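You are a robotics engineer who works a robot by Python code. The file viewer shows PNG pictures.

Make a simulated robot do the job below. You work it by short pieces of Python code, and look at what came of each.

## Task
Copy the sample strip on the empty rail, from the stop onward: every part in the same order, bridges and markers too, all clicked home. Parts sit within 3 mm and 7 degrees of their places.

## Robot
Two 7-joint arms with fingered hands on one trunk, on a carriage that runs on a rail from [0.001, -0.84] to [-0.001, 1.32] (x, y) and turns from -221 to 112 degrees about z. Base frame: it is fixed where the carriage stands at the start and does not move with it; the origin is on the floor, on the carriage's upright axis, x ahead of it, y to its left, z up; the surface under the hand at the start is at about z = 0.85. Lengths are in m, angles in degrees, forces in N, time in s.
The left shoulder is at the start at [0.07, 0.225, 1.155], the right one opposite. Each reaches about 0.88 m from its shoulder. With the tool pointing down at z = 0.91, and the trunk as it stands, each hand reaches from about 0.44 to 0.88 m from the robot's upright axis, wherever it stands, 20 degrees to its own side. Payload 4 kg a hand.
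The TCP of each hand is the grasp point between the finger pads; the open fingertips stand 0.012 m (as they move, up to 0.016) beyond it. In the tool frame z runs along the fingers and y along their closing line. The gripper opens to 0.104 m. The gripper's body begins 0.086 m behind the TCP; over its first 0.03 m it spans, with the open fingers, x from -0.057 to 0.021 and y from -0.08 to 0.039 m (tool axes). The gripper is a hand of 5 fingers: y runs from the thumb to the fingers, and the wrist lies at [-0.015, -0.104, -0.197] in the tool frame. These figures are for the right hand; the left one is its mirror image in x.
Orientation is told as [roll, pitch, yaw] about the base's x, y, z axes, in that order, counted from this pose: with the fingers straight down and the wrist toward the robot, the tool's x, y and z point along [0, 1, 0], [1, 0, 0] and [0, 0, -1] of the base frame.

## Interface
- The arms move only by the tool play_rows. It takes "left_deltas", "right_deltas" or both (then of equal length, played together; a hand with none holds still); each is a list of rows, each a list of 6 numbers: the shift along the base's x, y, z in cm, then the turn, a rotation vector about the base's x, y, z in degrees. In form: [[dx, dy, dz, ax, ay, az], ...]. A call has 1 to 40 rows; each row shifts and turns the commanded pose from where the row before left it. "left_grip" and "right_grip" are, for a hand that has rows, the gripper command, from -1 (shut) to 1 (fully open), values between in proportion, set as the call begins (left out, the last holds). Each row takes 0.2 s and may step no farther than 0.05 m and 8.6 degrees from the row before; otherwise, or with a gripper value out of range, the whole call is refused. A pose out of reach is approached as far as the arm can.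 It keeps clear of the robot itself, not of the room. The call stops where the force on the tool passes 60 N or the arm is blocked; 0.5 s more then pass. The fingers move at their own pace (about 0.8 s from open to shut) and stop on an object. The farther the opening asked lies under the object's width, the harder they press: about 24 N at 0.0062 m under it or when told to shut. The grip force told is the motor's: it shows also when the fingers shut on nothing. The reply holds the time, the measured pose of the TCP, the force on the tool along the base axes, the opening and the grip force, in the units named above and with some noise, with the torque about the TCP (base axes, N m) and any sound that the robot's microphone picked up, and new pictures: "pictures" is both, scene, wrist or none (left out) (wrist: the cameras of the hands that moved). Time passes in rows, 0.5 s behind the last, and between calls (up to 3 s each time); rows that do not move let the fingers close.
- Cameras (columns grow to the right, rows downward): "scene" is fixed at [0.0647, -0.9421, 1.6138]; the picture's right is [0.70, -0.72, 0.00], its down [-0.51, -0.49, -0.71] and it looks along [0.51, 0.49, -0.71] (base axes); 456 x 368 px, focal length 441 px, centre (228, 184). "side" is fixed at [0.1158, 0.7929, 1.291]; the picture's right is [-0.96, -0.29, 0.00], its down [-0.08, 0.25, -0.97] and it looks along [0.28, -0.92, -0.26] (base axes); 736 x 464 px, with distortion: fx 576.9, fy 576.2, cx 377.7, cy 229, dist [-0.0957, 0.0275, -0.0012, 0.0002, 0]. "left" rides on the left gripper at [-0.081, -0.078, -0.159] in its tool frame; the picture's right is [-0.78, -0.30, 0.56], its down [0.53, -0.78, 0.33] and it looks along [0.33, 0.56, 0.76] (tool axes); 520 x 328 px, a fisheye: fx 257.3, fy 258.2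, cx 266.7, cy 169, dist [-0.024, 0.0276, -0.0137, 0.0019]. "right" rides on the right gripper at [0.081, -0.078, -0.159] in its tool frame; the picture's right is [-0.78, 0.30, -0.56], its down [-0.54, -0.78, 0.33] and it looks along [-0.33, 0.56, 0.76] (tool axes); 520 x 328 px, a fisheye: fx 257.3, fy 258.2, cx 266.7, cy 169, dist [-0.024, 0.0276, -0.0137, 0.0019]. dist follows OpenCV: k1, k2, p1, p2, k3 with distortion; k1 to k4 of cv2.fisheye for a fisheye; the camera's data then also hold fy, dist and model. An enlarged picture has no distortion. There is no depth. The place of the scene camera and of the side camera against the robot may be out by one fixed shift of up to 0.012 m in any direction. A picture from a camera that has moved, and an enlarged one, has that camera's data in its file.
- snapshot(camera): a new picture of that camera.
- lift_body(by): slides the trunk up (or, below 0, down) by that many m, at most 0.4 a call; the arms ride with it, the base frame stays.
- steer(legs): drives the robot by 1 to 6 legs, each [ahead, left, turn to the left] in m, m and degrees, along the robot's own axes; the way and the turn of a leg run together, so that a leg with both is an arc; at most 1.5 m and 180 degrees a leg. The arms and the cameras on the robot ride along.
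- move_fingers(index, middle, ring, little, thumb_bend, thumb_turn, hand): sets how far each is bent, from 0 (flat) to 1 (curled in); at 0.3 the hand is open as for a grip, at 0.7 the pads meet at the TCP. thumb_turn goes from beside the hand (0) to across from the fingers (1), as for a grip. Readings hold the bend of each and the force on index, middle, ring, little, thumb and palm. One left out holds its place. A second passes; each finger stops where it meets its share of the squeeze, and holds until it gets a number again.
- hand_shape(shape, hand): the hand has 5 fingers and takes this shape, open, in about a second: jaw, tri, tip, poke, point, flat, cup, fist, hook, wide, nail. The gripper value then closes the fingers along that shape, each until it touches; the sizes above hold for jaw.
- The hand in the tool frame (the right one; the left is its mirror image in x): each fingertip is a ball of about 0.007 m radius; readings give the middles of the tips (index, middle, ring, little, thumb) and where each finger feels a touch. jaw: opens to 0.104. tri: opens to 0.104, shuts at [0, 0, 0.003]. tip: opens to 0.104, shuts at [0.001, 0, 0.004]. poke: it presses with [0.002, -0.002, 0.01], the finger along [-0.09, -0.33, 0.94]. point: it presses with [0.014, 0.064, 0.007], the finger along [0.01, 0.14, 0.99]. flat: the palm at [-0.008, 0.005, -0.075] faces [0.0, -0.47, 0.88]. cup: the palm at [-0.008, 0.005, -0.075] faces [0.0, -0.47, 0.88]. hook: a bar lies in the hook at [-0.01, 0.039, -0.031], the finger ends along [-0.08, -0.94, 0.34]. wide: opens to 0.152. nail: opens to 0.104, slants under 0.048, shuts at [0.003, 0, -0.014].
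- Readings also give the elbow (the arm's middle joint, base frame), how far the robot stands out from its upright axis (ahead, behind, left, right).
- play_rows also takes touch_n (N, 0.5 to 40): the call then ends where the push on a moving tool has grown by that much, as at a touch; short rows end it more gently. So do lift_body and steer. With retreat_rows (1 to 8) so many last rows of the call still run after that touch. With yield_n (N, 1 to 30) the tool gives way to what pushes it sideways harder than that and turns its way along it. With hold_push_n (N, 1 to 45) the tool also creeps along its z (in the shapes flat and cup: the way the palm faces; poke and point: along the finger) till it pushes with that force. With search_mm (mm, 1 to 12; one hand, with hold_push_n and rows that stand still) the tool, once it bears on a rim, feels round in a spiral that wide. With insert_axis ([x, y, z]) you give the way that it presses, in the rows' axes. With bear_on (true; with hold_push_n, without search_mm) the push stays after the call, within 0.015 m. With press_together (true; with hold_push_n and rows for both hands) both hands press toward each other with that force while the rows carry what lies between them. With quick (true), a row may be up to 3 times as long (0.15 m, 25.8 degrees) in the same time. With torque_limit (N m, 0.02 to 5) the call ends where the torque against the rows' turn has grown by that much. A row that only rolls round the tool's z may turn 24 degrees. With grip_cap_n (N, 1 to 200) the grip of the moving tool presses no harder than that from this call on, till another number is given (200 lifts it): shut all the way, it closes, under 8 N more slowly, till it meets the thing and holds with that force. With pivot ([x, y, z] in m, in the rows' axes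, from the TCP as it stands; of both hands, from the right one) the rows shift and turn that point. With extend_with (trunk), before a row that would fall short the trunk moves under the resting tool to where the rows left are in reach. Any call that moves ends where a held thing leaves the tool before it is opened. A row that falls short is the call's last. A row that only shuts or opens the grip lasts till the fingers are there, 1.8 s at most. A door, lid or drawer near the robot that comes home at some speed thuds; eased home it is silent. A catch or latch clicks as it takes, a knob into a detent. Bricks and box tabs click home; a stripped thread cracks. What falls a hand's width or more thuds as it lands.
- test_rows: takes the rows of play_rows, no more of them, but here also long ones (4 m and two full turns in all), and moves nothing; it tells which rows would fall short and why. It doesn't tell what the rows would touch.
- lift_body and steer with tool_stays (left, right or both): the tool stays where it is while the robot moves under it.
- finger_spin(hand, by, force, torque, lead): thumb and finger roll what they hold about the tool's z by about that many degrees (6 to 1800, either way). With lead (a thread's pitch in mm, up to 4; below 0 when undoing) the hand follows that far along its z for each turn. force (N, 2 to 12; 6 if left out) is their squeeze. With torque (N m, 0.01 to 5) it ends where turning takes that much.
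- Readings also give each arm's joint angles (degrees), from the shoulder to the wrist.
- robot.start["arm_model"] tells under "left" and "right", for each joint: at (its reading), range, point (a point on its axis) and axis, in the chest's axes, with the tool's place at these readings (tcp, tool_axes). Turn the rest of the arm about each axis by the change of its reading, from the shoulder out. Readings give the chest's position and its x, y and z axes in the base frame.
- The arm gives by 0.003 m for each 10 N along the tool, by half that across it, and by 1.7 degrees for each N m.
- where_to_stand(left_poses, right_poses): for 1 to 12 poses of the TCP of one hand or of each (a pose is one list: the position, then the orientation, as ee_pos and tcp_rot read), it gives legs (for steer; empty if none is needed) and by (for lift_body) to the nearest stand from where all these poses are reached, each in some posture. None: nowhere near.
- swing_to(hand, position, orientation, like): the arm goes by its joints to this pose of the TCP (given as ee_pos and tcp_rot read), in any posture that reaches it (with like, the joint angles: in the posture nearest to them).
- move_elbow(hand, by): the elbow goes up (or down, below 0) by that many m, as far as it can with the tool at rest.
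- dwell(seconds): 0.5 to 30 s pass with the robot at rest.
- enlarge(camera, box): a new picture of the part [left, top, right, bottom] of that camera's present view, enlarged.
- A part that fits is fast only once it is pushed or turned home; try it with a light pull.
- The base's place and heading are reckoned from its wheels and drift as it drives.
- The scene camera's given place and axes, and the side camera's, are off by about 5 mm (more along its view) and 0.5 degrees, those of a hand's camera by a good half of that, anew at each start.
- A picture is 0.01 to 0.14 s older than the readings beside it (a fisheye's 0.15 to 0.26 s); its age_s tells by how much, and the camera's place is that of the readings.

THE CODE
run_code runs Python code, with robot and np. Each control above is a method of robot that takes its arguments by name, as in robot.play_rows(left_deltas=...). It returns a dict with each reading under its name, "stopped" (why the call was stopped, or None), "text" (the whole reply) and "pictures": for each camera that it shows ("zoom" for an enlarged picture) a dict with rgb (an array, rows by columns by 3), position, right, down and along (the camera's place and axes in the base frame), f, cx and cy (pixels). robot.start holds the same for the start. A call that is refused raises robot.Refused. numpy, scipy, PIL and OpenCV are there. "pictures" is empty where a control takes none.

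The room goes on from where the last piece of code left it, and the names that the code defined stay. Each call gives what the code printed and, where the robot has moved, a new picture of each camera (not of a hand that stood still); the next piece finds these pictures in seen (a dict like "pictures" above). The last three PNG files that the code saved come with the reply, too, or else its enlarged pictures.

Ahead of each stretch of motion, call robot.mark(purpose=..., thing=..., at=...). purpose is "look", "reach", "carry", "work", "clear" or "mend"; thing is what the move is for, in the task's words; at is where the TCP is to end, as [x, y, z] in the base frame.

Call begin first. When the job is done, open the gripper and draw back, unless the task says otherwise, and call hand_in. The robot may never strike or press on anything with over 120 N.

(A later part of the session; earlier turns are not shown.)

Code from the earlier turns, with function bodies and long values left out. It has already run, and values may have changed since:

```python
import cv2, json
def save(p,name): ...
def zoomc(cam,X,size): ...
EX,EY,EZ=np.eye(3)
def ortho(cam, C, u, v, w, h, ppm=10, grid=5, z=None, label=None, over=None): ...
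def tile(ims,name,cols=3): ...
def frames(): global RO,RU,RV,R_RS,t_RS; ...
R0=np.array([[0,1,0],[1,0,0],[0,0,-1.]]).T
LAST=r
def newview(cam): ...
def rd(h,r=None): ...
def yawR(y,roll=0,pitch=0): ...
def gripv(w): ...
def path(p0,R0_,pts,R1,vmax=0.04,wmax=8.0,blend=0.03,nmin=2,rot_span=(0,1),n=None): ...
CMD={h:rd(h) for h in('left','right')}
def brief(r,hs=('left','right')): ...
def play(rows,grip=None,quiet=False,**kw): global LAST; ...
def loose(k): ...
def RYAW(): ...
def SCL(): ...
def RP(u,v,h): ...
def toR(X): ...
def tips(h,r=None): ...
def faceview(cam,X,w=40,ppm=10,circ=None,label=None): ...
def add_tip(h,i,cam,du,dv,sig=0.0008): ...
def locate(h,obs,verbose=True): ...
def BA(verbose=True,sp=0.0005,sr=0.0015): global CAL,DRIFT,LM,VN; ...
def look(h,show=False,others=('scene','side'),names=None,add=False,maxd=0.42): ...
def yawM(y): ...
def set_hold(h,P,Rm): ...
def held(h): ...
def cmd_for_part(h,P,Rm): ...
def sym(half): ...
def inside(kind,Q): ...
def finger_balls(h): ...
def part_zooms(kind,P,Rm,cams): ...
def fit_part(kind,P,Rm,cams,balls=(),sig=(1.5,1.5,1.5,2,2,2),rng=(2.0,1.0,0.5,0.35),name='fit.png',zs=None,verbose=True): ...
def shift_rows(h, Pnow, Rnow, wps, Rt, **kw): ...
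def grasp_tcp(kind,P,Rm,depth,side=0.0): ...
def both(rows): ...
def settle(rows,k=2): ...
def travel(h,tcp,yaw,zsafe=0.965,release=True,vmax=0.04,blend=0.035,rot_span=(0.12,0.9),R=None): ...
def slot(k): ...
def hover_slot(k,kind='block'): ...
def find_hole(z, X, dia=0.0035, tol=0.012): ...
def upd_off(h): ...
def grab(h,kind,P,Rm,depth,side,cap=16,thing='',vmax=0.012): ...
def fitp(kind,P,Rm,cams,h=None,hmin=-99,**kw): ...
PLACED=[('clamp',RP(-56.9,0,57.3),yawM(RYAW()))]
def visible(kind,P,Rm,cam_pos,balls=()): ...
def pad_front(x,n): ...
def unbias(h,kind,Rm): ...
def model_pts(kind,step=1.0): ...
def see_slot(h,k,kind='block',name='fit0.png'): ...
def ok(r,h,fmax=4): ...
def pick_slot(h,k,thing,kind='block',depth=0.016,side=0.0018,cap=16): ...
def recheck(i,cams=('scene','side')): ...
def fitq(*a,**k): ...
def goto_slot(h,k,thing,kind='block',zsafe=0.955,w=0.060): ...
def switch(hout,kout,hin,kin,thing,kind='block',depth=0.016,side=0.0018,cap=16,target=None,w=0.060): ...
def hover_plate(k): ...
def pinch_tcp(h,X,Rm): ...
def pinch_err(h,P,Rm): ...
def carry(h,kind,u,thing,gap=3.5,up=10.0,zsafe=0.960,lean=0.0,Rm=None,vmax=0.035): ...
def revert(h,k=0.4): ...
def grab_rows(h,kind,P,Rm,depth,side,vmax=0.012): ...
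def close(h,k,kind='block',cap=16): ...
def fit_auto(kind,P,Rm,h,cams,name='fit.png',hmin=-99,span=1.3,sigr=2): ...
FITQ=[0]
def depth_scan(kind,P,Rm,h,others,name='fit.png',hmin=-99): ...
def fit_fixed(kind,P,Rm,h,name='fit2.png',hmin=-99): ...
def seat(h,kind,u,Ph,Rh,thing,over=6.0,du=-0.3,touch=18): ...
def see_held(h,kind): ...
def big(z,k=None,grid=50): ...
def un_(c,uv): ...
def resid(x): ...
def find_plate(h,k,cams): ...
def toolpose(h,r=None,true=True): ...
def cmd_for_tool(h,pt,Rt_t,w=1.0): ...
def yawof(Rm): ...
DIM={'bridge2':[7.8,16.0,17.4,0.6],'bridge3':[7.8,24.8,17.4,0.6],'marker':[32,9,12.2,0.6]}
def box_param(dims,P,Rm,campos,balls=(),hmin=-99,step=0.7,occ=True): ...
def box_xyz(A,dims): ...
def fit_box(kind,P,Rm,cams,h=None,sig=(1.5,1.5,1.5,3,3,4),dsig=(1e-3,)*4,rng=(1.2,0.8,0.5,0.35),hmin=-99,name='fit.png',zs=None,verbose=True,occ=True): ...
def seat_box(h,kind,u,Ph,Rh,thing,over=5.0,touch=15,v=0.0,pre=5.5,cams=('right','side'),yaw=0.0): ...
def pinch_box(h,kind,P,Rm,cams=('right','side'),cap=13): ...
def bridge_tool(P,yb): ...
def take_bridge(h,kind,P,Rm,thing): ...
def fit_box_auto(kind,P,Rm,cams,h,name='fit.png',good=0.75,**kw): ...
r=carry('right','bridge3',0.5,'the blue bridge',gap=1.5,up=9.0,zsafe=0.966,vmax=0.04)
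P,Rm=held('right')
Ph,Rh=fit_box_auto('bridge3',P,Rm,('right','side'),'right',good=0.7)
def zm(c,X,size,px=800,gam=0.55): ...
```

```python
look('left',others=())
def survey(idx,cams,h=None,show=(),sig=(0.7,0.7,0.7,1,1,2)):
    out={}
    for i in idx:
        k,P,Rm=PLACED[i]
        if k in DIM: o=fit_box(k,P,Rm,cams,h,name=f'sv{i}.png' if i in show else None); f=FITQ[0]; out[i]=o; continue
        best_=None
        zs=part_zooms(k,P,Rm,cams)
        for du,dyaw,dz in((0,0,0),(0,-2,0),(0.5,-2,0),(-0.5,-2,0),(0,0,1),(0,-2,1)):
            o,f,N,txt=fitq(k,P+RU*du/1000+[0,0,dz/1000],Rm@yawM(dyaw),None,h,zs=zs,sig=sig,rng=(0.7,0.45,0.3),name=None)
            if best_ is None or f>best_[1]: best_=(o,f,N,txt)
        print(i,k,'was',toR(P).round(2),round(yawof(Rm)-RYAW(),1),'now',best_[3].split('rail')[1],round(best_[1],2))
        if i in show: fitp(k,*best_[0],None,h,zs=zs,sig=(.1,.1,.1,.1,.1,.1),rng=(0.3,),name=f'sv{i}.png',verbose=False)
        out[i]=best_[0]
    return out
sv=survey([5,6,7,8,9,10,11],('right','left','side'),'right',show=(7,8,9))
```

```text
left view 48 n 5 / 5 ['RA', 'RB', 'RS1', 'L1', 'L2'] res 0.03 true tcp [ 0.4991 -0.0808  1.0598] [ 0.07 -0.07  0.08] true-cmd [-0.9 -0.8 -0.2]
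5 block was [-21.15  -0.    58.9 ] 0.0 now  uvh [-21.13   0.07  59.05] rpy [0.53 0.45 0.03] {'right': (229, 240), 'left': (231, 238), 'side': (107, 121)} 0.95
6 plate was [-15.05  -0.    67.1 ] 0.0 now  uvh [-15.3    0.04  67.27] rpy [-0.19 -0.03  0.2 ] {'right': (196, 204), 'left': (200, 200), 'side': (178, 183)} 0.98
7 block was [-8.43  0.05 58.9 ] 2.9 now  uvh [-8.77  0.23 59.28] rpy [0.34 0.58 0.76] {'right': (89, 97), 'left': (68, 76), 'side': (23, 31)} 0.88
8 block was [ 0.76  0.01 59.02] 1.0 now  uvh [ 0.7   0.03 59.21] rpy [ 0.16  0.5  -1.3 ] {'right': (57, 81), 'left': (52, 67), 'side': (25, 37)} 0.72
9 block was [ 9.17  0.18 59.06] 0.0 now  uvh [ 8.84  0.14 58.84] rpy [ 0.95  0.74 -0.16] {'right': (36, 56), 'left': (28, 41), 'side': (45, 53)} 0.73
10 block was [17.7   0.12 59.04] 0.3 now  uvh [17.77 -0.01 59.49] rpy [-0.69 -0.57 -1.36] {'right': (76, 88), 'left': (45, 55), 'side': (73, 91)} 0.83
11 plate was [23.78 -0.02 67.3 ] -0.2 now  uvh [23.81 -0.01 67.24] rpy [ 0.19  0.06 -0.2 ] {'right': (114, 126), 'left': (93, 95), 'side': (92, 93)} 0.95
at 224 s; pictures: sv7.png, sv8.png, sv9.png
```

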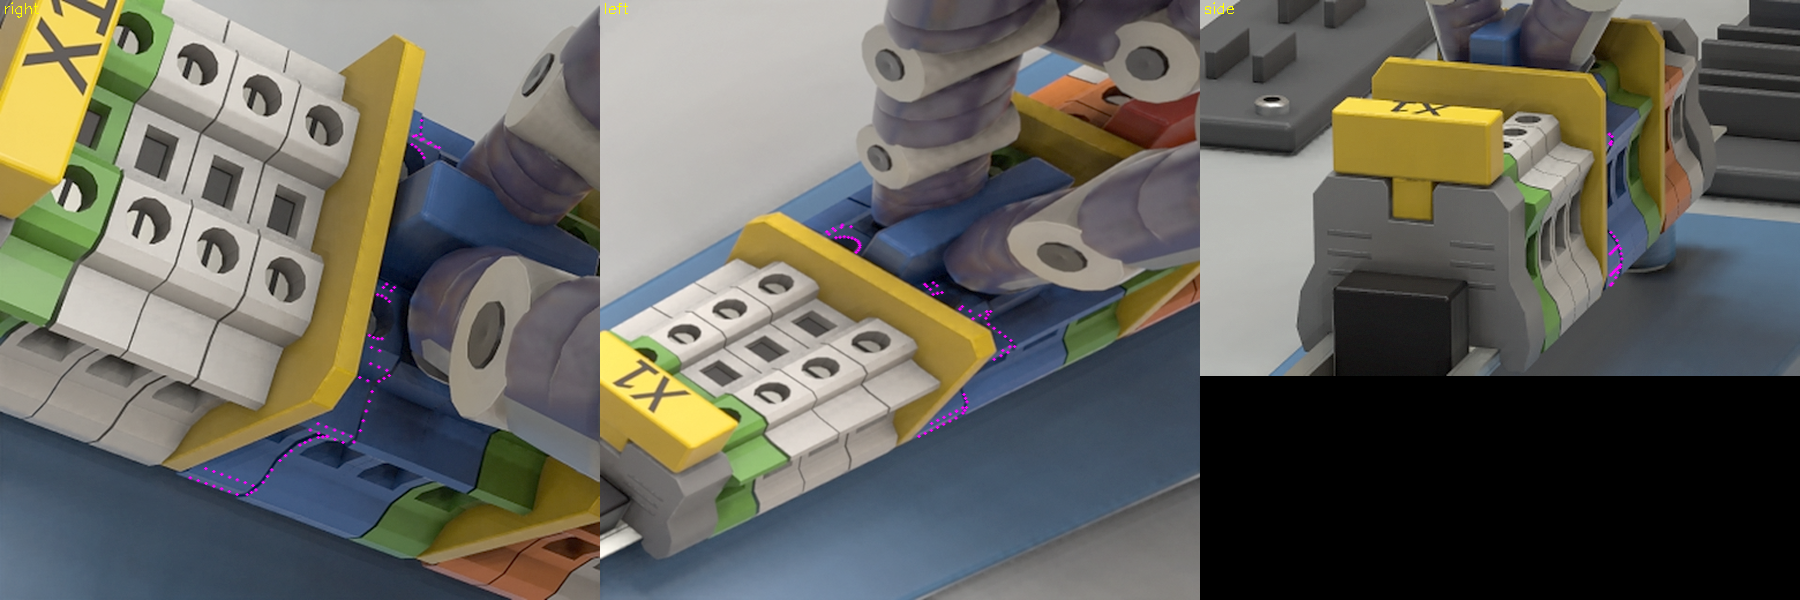

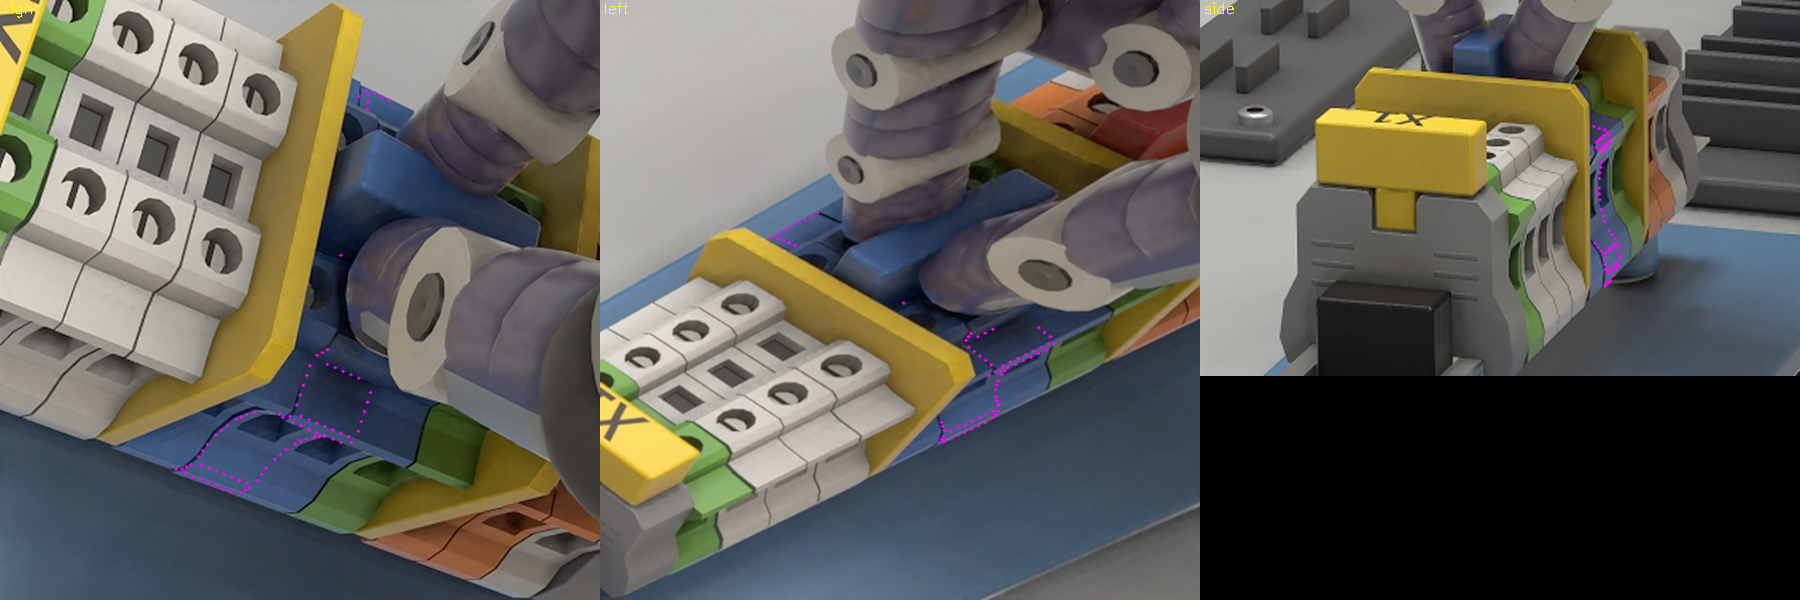

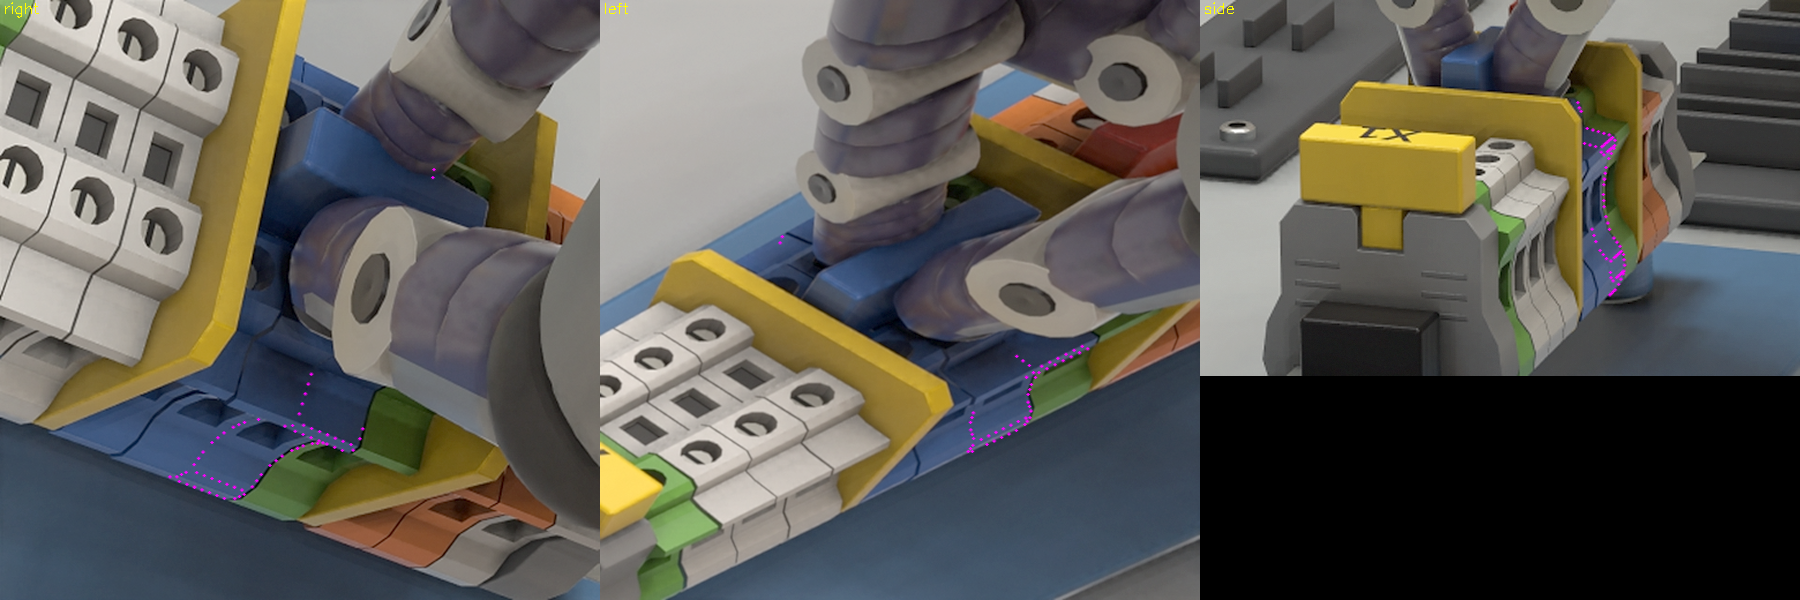

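```python
def seams(tag):
    ims=[]
    sl=np.array([6.46,1.41]); sl/=np.linalg.norm(sl)
    for c in ('right','left'):
        for s in (1,-1):
            im=ortho(c,RP(0,s*19,52.6),RU,RV*sl[0]-s*EZ*sl[1],60,16,14,grid=5,label=f'{tag} {c} shoulder v={s*19}')
            ims.append((255*(im/255.)**0.5).astype(np.uint8))
    for c in ('right','left'):
        im=ortho(c,RP(0,-22.2,30.5),RU,(RV*0.6+EZ*0.8),60,16,14,grid=5,label=f'{tag} {c} foot'); ims.append((255*(im/255.)**0.5).astype(np.uint8))
    tile(ims,f'seams_{tag}.png',2)
seams('A')
ZA={c:zoomc(c,RP(0,-10,50),0.06) for c in('right','left','side')}
print(fit_box('bridge3',*PLACED[-1][1:],('right','left','side'),'right',name='fit.png'))
```

```text
bridge3 box: change [ 0.11 -0.15 -0.13] [-0.63 -0.66 -0.34] dims [ 7.95 24.7  17.8   0.55] uvh [ 0.04  0.36 72.61] rpy [-1.22  0.23 -4.7 ] {'right': (31, 41), 'left': (45, 60), 'side': (28, 38)}
(array([ 0.5109, -0.3608,  0.935 ]), array([[ 0.9969,  0.0789,  0.0057],
       [-0.079 ,  0.9967,  0.0209],
       [-0.0041, -0.0213,  0.9998]]))
at 224 s; pictures: seams_A.png, fit.png
```

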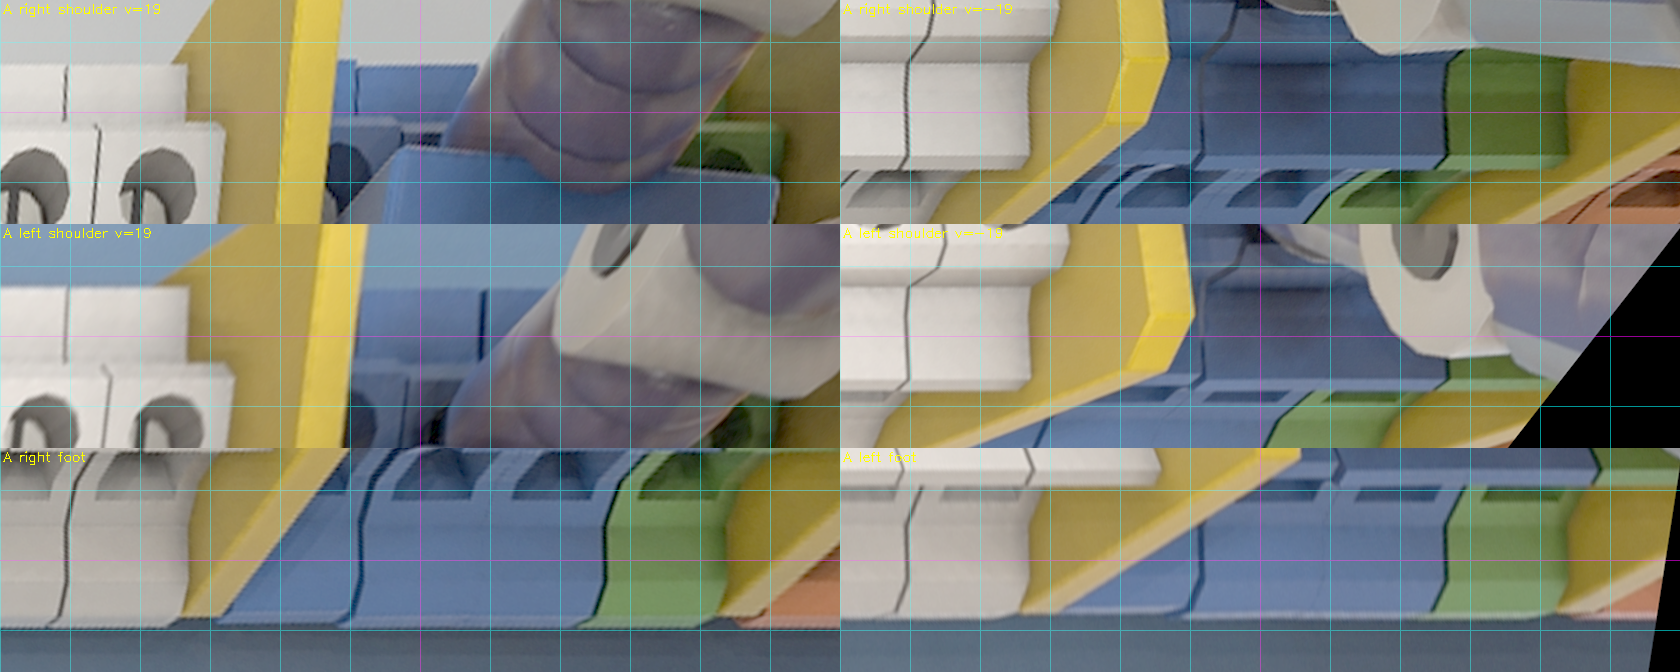

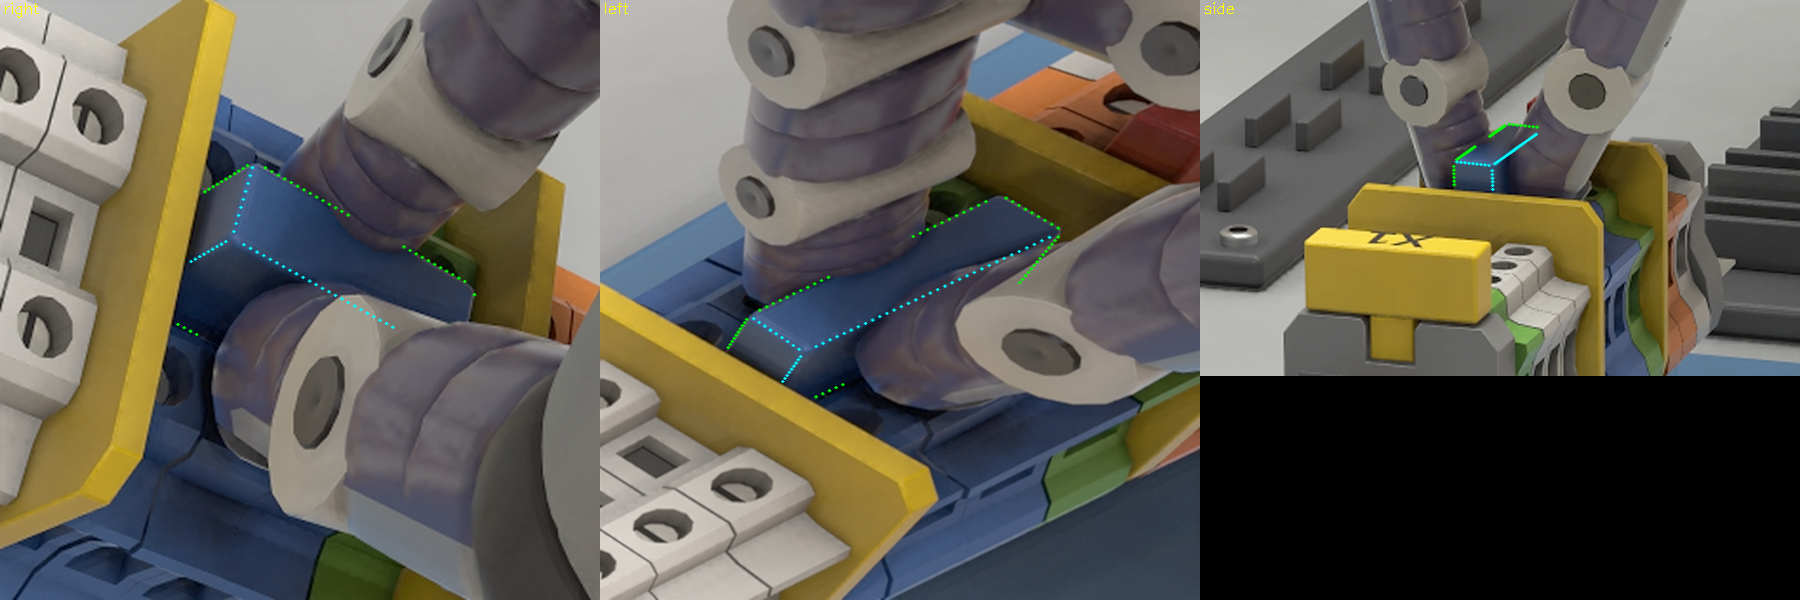

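```python
robot.mark(purpose='mend',thing='try the blue bridge and its blocks with a light pull',at=toolpose('right')[0].tolist())
r=play({'right':[[0,0,0.2,0,0,0],[0,0,0.2,0,0,0],[0,0,0.1,0,0,0],[0,0,0.06,0,0,0],[0]*6,[0]*6,[0]*6]}); print(r.get('right_touch'))
look('right',others=('scene','side')); look('left',others=())
seams('B')
o=fit_box('bridge3',*PLACED[-1][1:],('right','left','side'),'right',name='fit.png')
```

```text
right pos [0.5112, -0.3603, 0.9337] rot [0.0, -5.8, -5.6] F [-0.5, -0.5, -1.8] T [-0.03, 0.01, 0.0] open 0.0 gf 12.6
   tips [0.0016, 0.0061, 0.0047] [0.0004, -0.0109, 0.003] ff [13.4, 0.1, 0.0, 0.0, 13.7, 0.1] q [79.7, 34.0, -85.7, 124.5, 40.4, -105.3, 101.4]
   t 225.6 stopped None ["right joints allow a turn about the tool's z of: [70.0, -260.0]"]
[[0.0015, 0.0021, 0.0035], None, None, None, [0.0008, -0.0066, 0.0037]]
right view 57 n 9 / 9 ['RA', 'RB', 'RD', 'RS1', 'Q1', 'L1', 'L2', 'S1', 'S2'] res 0.04 true tcp [ 0.5111 -0.3611  0.9334] [-0.02 -5.6  -5.77] true-cmd [ 0.1  0.6 -1.3]
left view 49 n 5 / 5 ['RA', 'RB', 'RS1', 'L1', 'L2'] res 0.03 true tcp [ 0.4999 -0.081   1.0592] [ 0.11 -0.04  0.07] true-cmd [-0.1 -1.  -0.8]
bridge3 box: change [-0.06 -0.12  0.04] [-0.59 -0.74 -0.01] dims [ 7.95 24.7  17.8   0.55] uvh [-0.01  0.19 72.78] rpy [-1.18  0.15 -4.37] {'right': (36, 44), 'left': (46, 60), 'side': (24, 41)}
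at 226 s; pictures: scene, side, seams_B.png, fit.png
```

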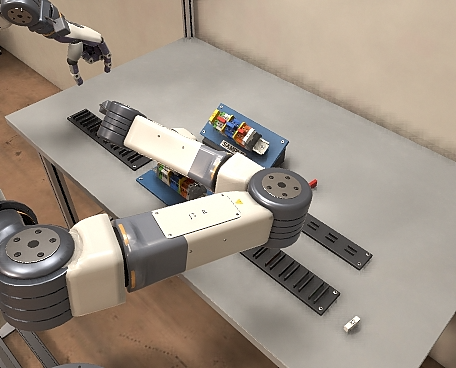

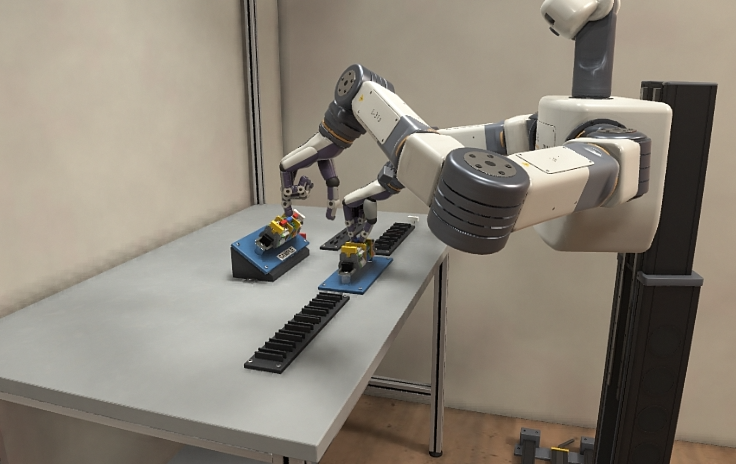

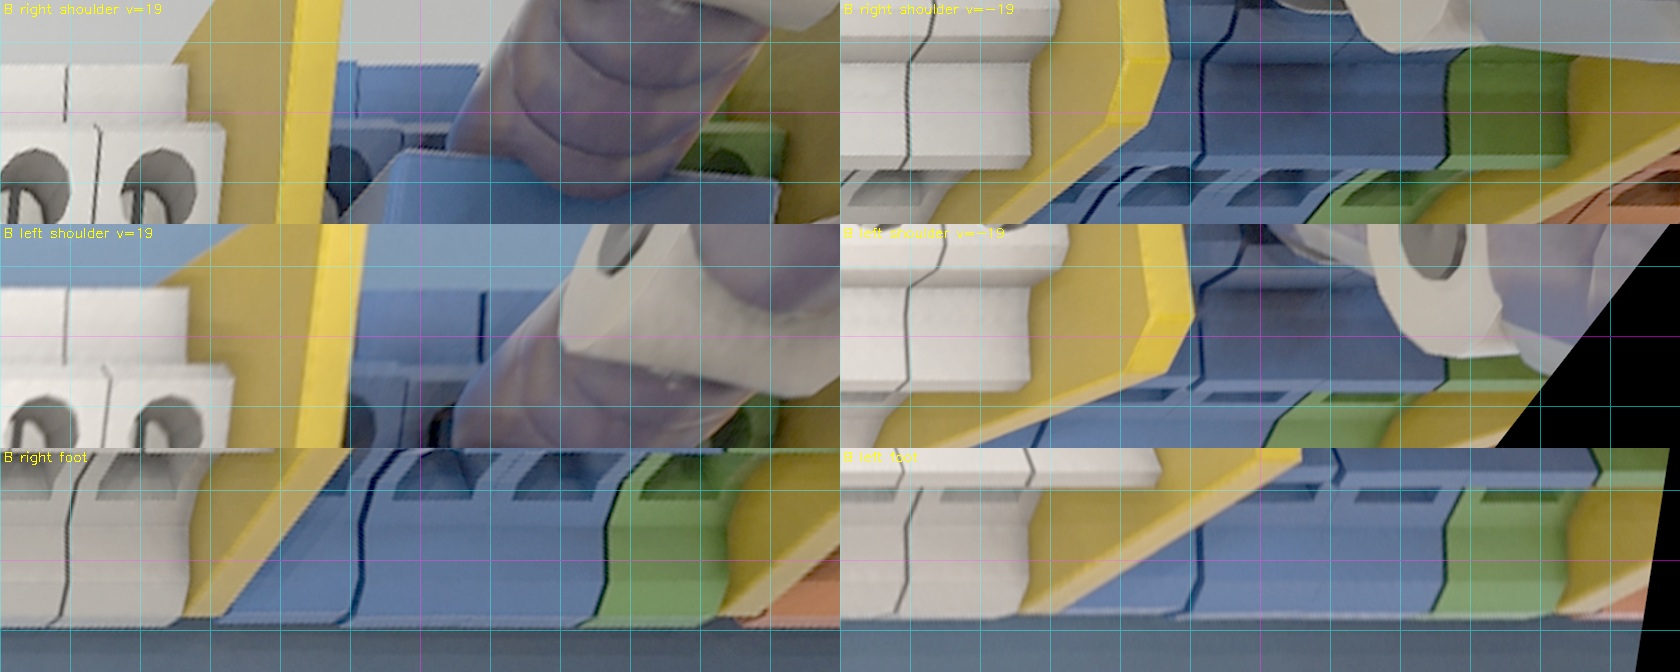

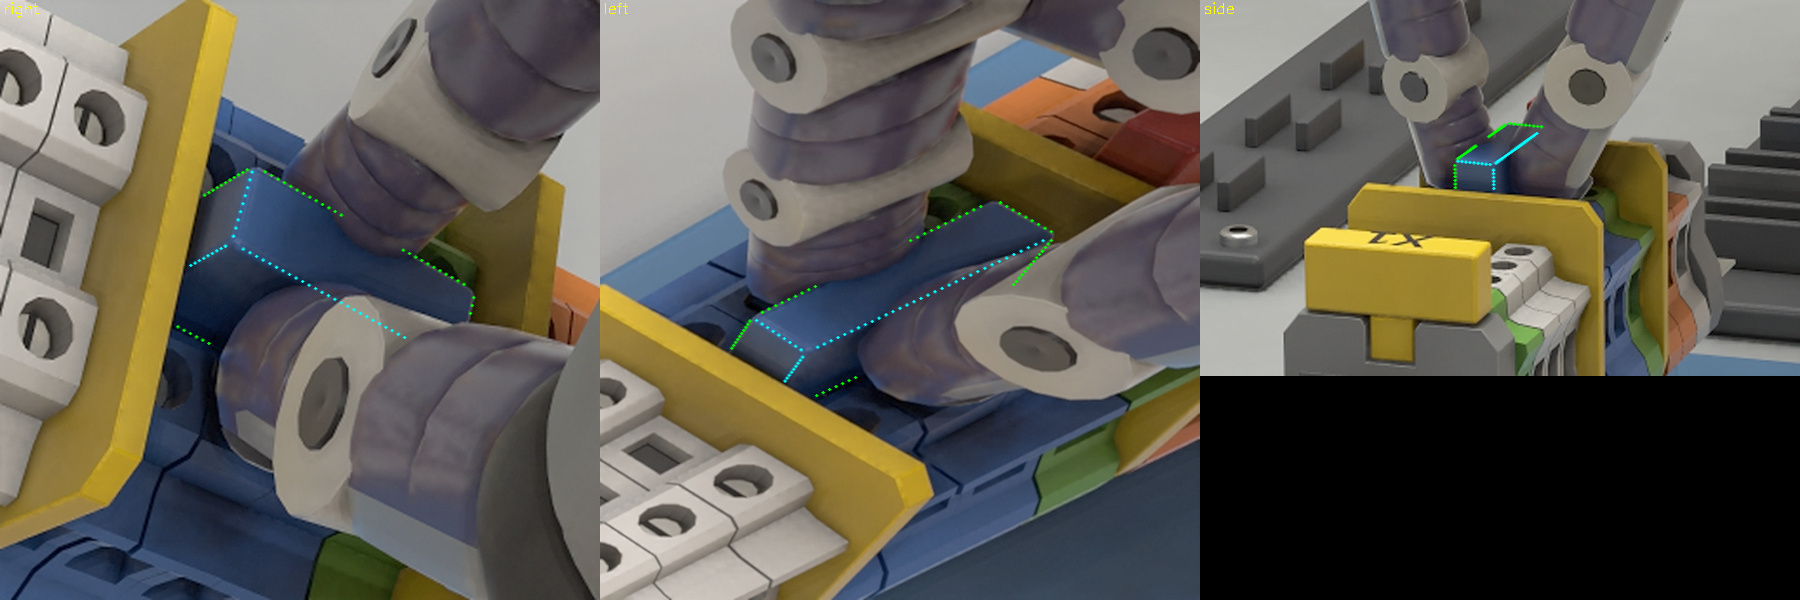

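```python
h='right'
Rt=yawR(RYAW(),pitch=-3.0).as_matrix()@R0
mid=np.array([0.0,-0.0005,0.0037])
def tcp_for_tips(u,v,hh): return RP(u,v,hh)-Rt@mid
print('tips now',[toR(t).round(1).tolist() for t in tips(h)])
pa,Ra=cmd_for_tool(h,tcp_for_tips(-5.3,0.1,68.5),Rt)
pa=pa+[0,0,-0.0013+0.0005]     # the present pull holds the tool 0.8 mm under its free place
p0=CMD[h][0]
rows=np.r_[np.zeros((1,6)),path(*CMD[h],[[p0[0],p0[1],pa[2]],pa,pa-[0,0,0.016]],Ra,vmax=0.003,blend=0.001,rot_span=(0.05,0.35))]
print(len(rows),pa-p0)
robot.mark(purpose='mend',thing='press the first two blue blocks home again',at=tcp_for_tips(-5.3,0.1,64).tolist())
r=play({h:np.r_[rows,np.zeros((1,6))]},{h:gripv(0.008)},touch_n=22); print(r.get('right_touch'))
look('right'); look('left',others=())
print('tips now',[toR(t).round(1).tolist() for t in tips(h)])
seams('C'); save(zm('right',RP(0,-10,50),0.075,1000),'z1.png'); save(zm('left',RP(-10,0,50),0.09,1000),'z3.png')
```

```text
tips now [[-0.6, 7.3, 66.9], [-1.1, -9.9, 67.0]]
11 [-0.0002  0.0056  0.0004]
right pos [0.5118, -0.3547, 0.933] rot [0.4, -3.1, 0.5] F [-0.9, -1.5, 5.2] T [-0.05, 0.06, 0.0] open 0.0065 gf 0.0
   tips [0.0007, 0.0113, 0.0045] [0.0, -0.0126, 0.0044] ff [0.0, 0.0, 0.0, 0.1, 6.2, 0.0] q [79.2, 35.9, -84.1, 123.9, 42.4, -99.3, 94.8]
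   t 229.4 stopped stopped in row 11 (right hand): the force on the tool changed by as much as was asked; the commanded pose now lies on the row's line, as far along as the tool got ["right joints allow a turn about the tool's z of: [80.0, -250.0]", 'heard: snap', "stopped in row 11 (right hand): the force on the tool changed by as much as was asked; the commanded pose now lies on the row's line, as far along as the tool got"]
[None, None, None, None, [0.003, -0.0139, 0.0101]]
right view 58 n 10 / 10 ['RA', 'RB', 'RD', 'RS1', 'Q1', 'Q2', 'L1', 'L2', 'S1', 'S2'] res 0.03 true tcp [ 0.5122 -0.3549  0.9327] [ 0.56 -2.94  0.49] true-cmd [ 0.4 -0.2 -0.3]
left view 50 n 5 / 5 ['RA', 'RB', 'RS1', 'L1', 'L2'] res 0.02 true tcp [ 0.4995 -0.0808  1.0584] [ 0.08 -0.08  0.1 ] true-cmd [-0.5 -0.8 -1.6]
tips now [[-6.7, 13.3, 66.4], [-5.9, -10.7, 65.2]]
at 229 s; pictures: scene, right, side, seams_C.png, z1.png, z3.png
```

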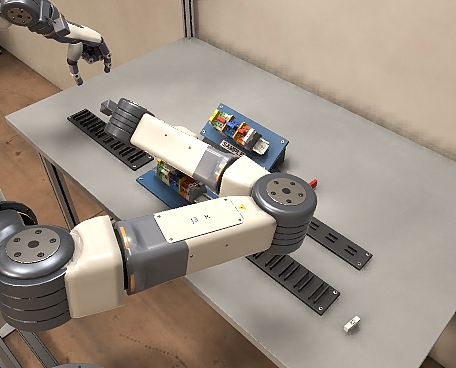

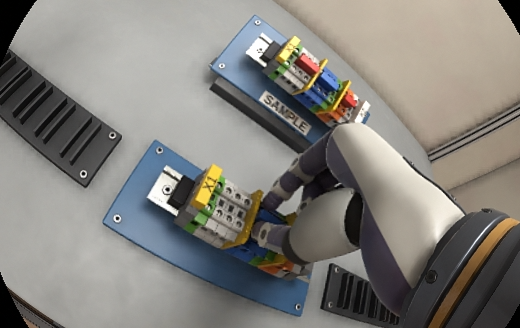

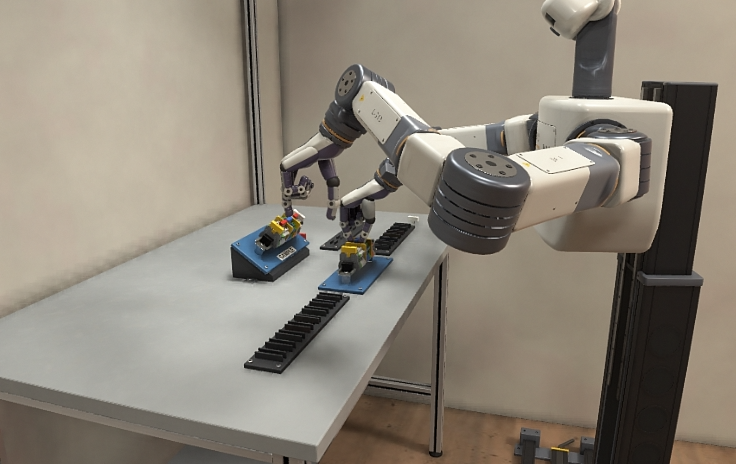

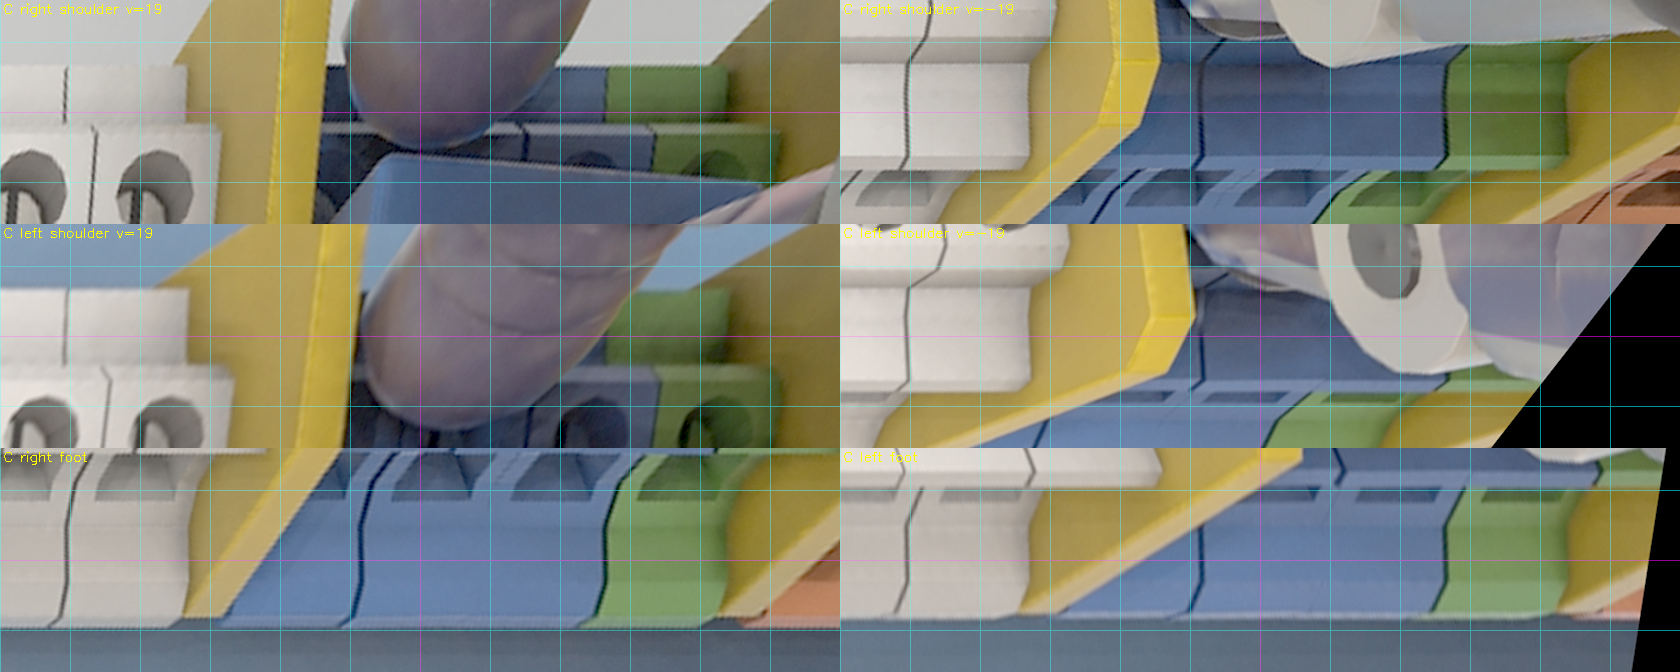

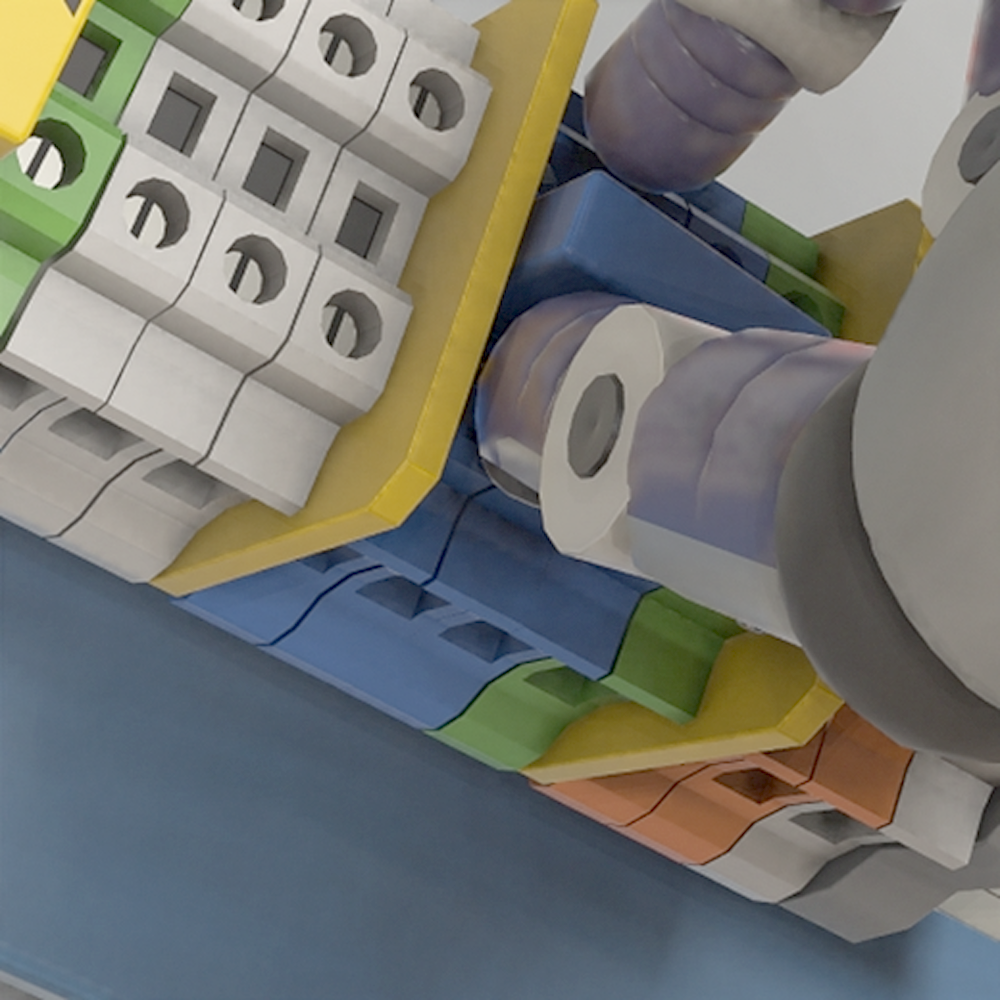

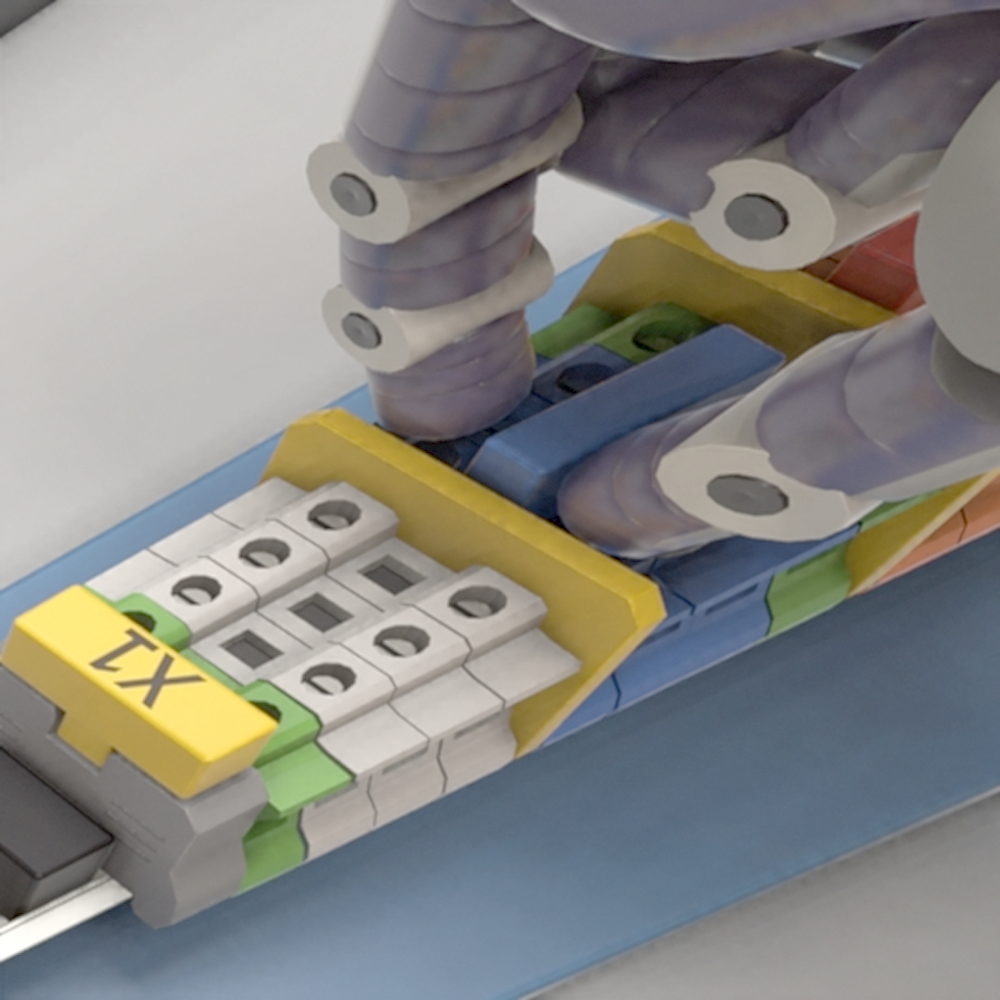

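```python
def press_towers(u,thing,F=18,lift=3.5,v=0.0):
    h='right'; Rt=yawR(RYAW(),pitch=-0.5).as_matrix()@R0
    f=np.array(LAST[h+'_fingertips'])[[0,4]].mean(0)
    tgt=RP(u,v,65.9+lift)-Rt@f
    pa,Ra=cmd_for_tool(h,tgt,Rt); p0=CMD[h][0]
    rows=path(*CMD[h],[[p0[0],p0[1],pa[2]],pa,pa-[0,0,0.015]],Ra,vmax=0.004,blend=0.0012,rot_span=(0.1,0.4))
    robot.mark(purpose='mend',thing=thing,at=(tgt-[0,0,lift/1000]).tolist())
    r=play({h:np.r_[rows,np.zeros((1,6))]},touch_n=F); print(r.get('right_touch'))
    look(h); print('tips now',[toR(t).round(1).tolist() for t in tips(h)])
    return r
r=press_towers(1.0,'press the second blue block home',F=16)
look('left',others=()); seams('D')
```

```text
right pos [0.5106, -0.3614, 0.9315] rot [-0.5, -0.5, 0.2] F [1.5, 0.4, 1.0] T [-0.01, 0.0, -0.01] open 0.0109 gf 0.1
   tips [0.0007, 0.0113, 0.0045] [0.0001, -0.0125, 0.003] ff [2.2, 0.1, 0.0, 0.0, 0.5, 0.0] q [78.9, 36.6, -82.9, 123.2, 45.2, -99.7, 93.4]
   t 231.6 stopped stopped in row 9 (right hand): the force on the tool changed by as much as was asked; the commanded pose now lies on the row's line, as far along as the tool got ["right joints allow a turn about the tool's z of: [80.0, -250.0]", "stopped in row 9 (right hand): the force on the tool changed by as much as was asked; the commanded pose now lies on the row's line, as far along as the tool got"]
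[[0.0014, 0.0134, 0.0125], None, None, None, [-0.006, -0.0153, 0.0114]]
right view 59 n 10 / 10 ['RA', 'RB', 'RD', 'RS1', 'Q1', 'Q2', 'L1', 'L2', 'S1', 'S2'] res 0.10 true tcp [ 0.5108 -0.3625  0.9304] [-0.41 -0.4  -0.01] true-cmd [ 0.2 -1.1 -1.1]
tips now [[1.1, 11.6, 63.6], [1.6, -12.3, 64.9]]
left view 51 n 5 / 5 ['RA', 'RB', 'RS1', 'L1', 'L2'] res 0.03 true tcp [ 0.4993 -0.0807  1.0584] [ 0.09 -0.07  0.1 ] true-cmd [-0.7 -0.7 -1.6]
at 232 s; pictures: scene, right, side, seams_D.png
```

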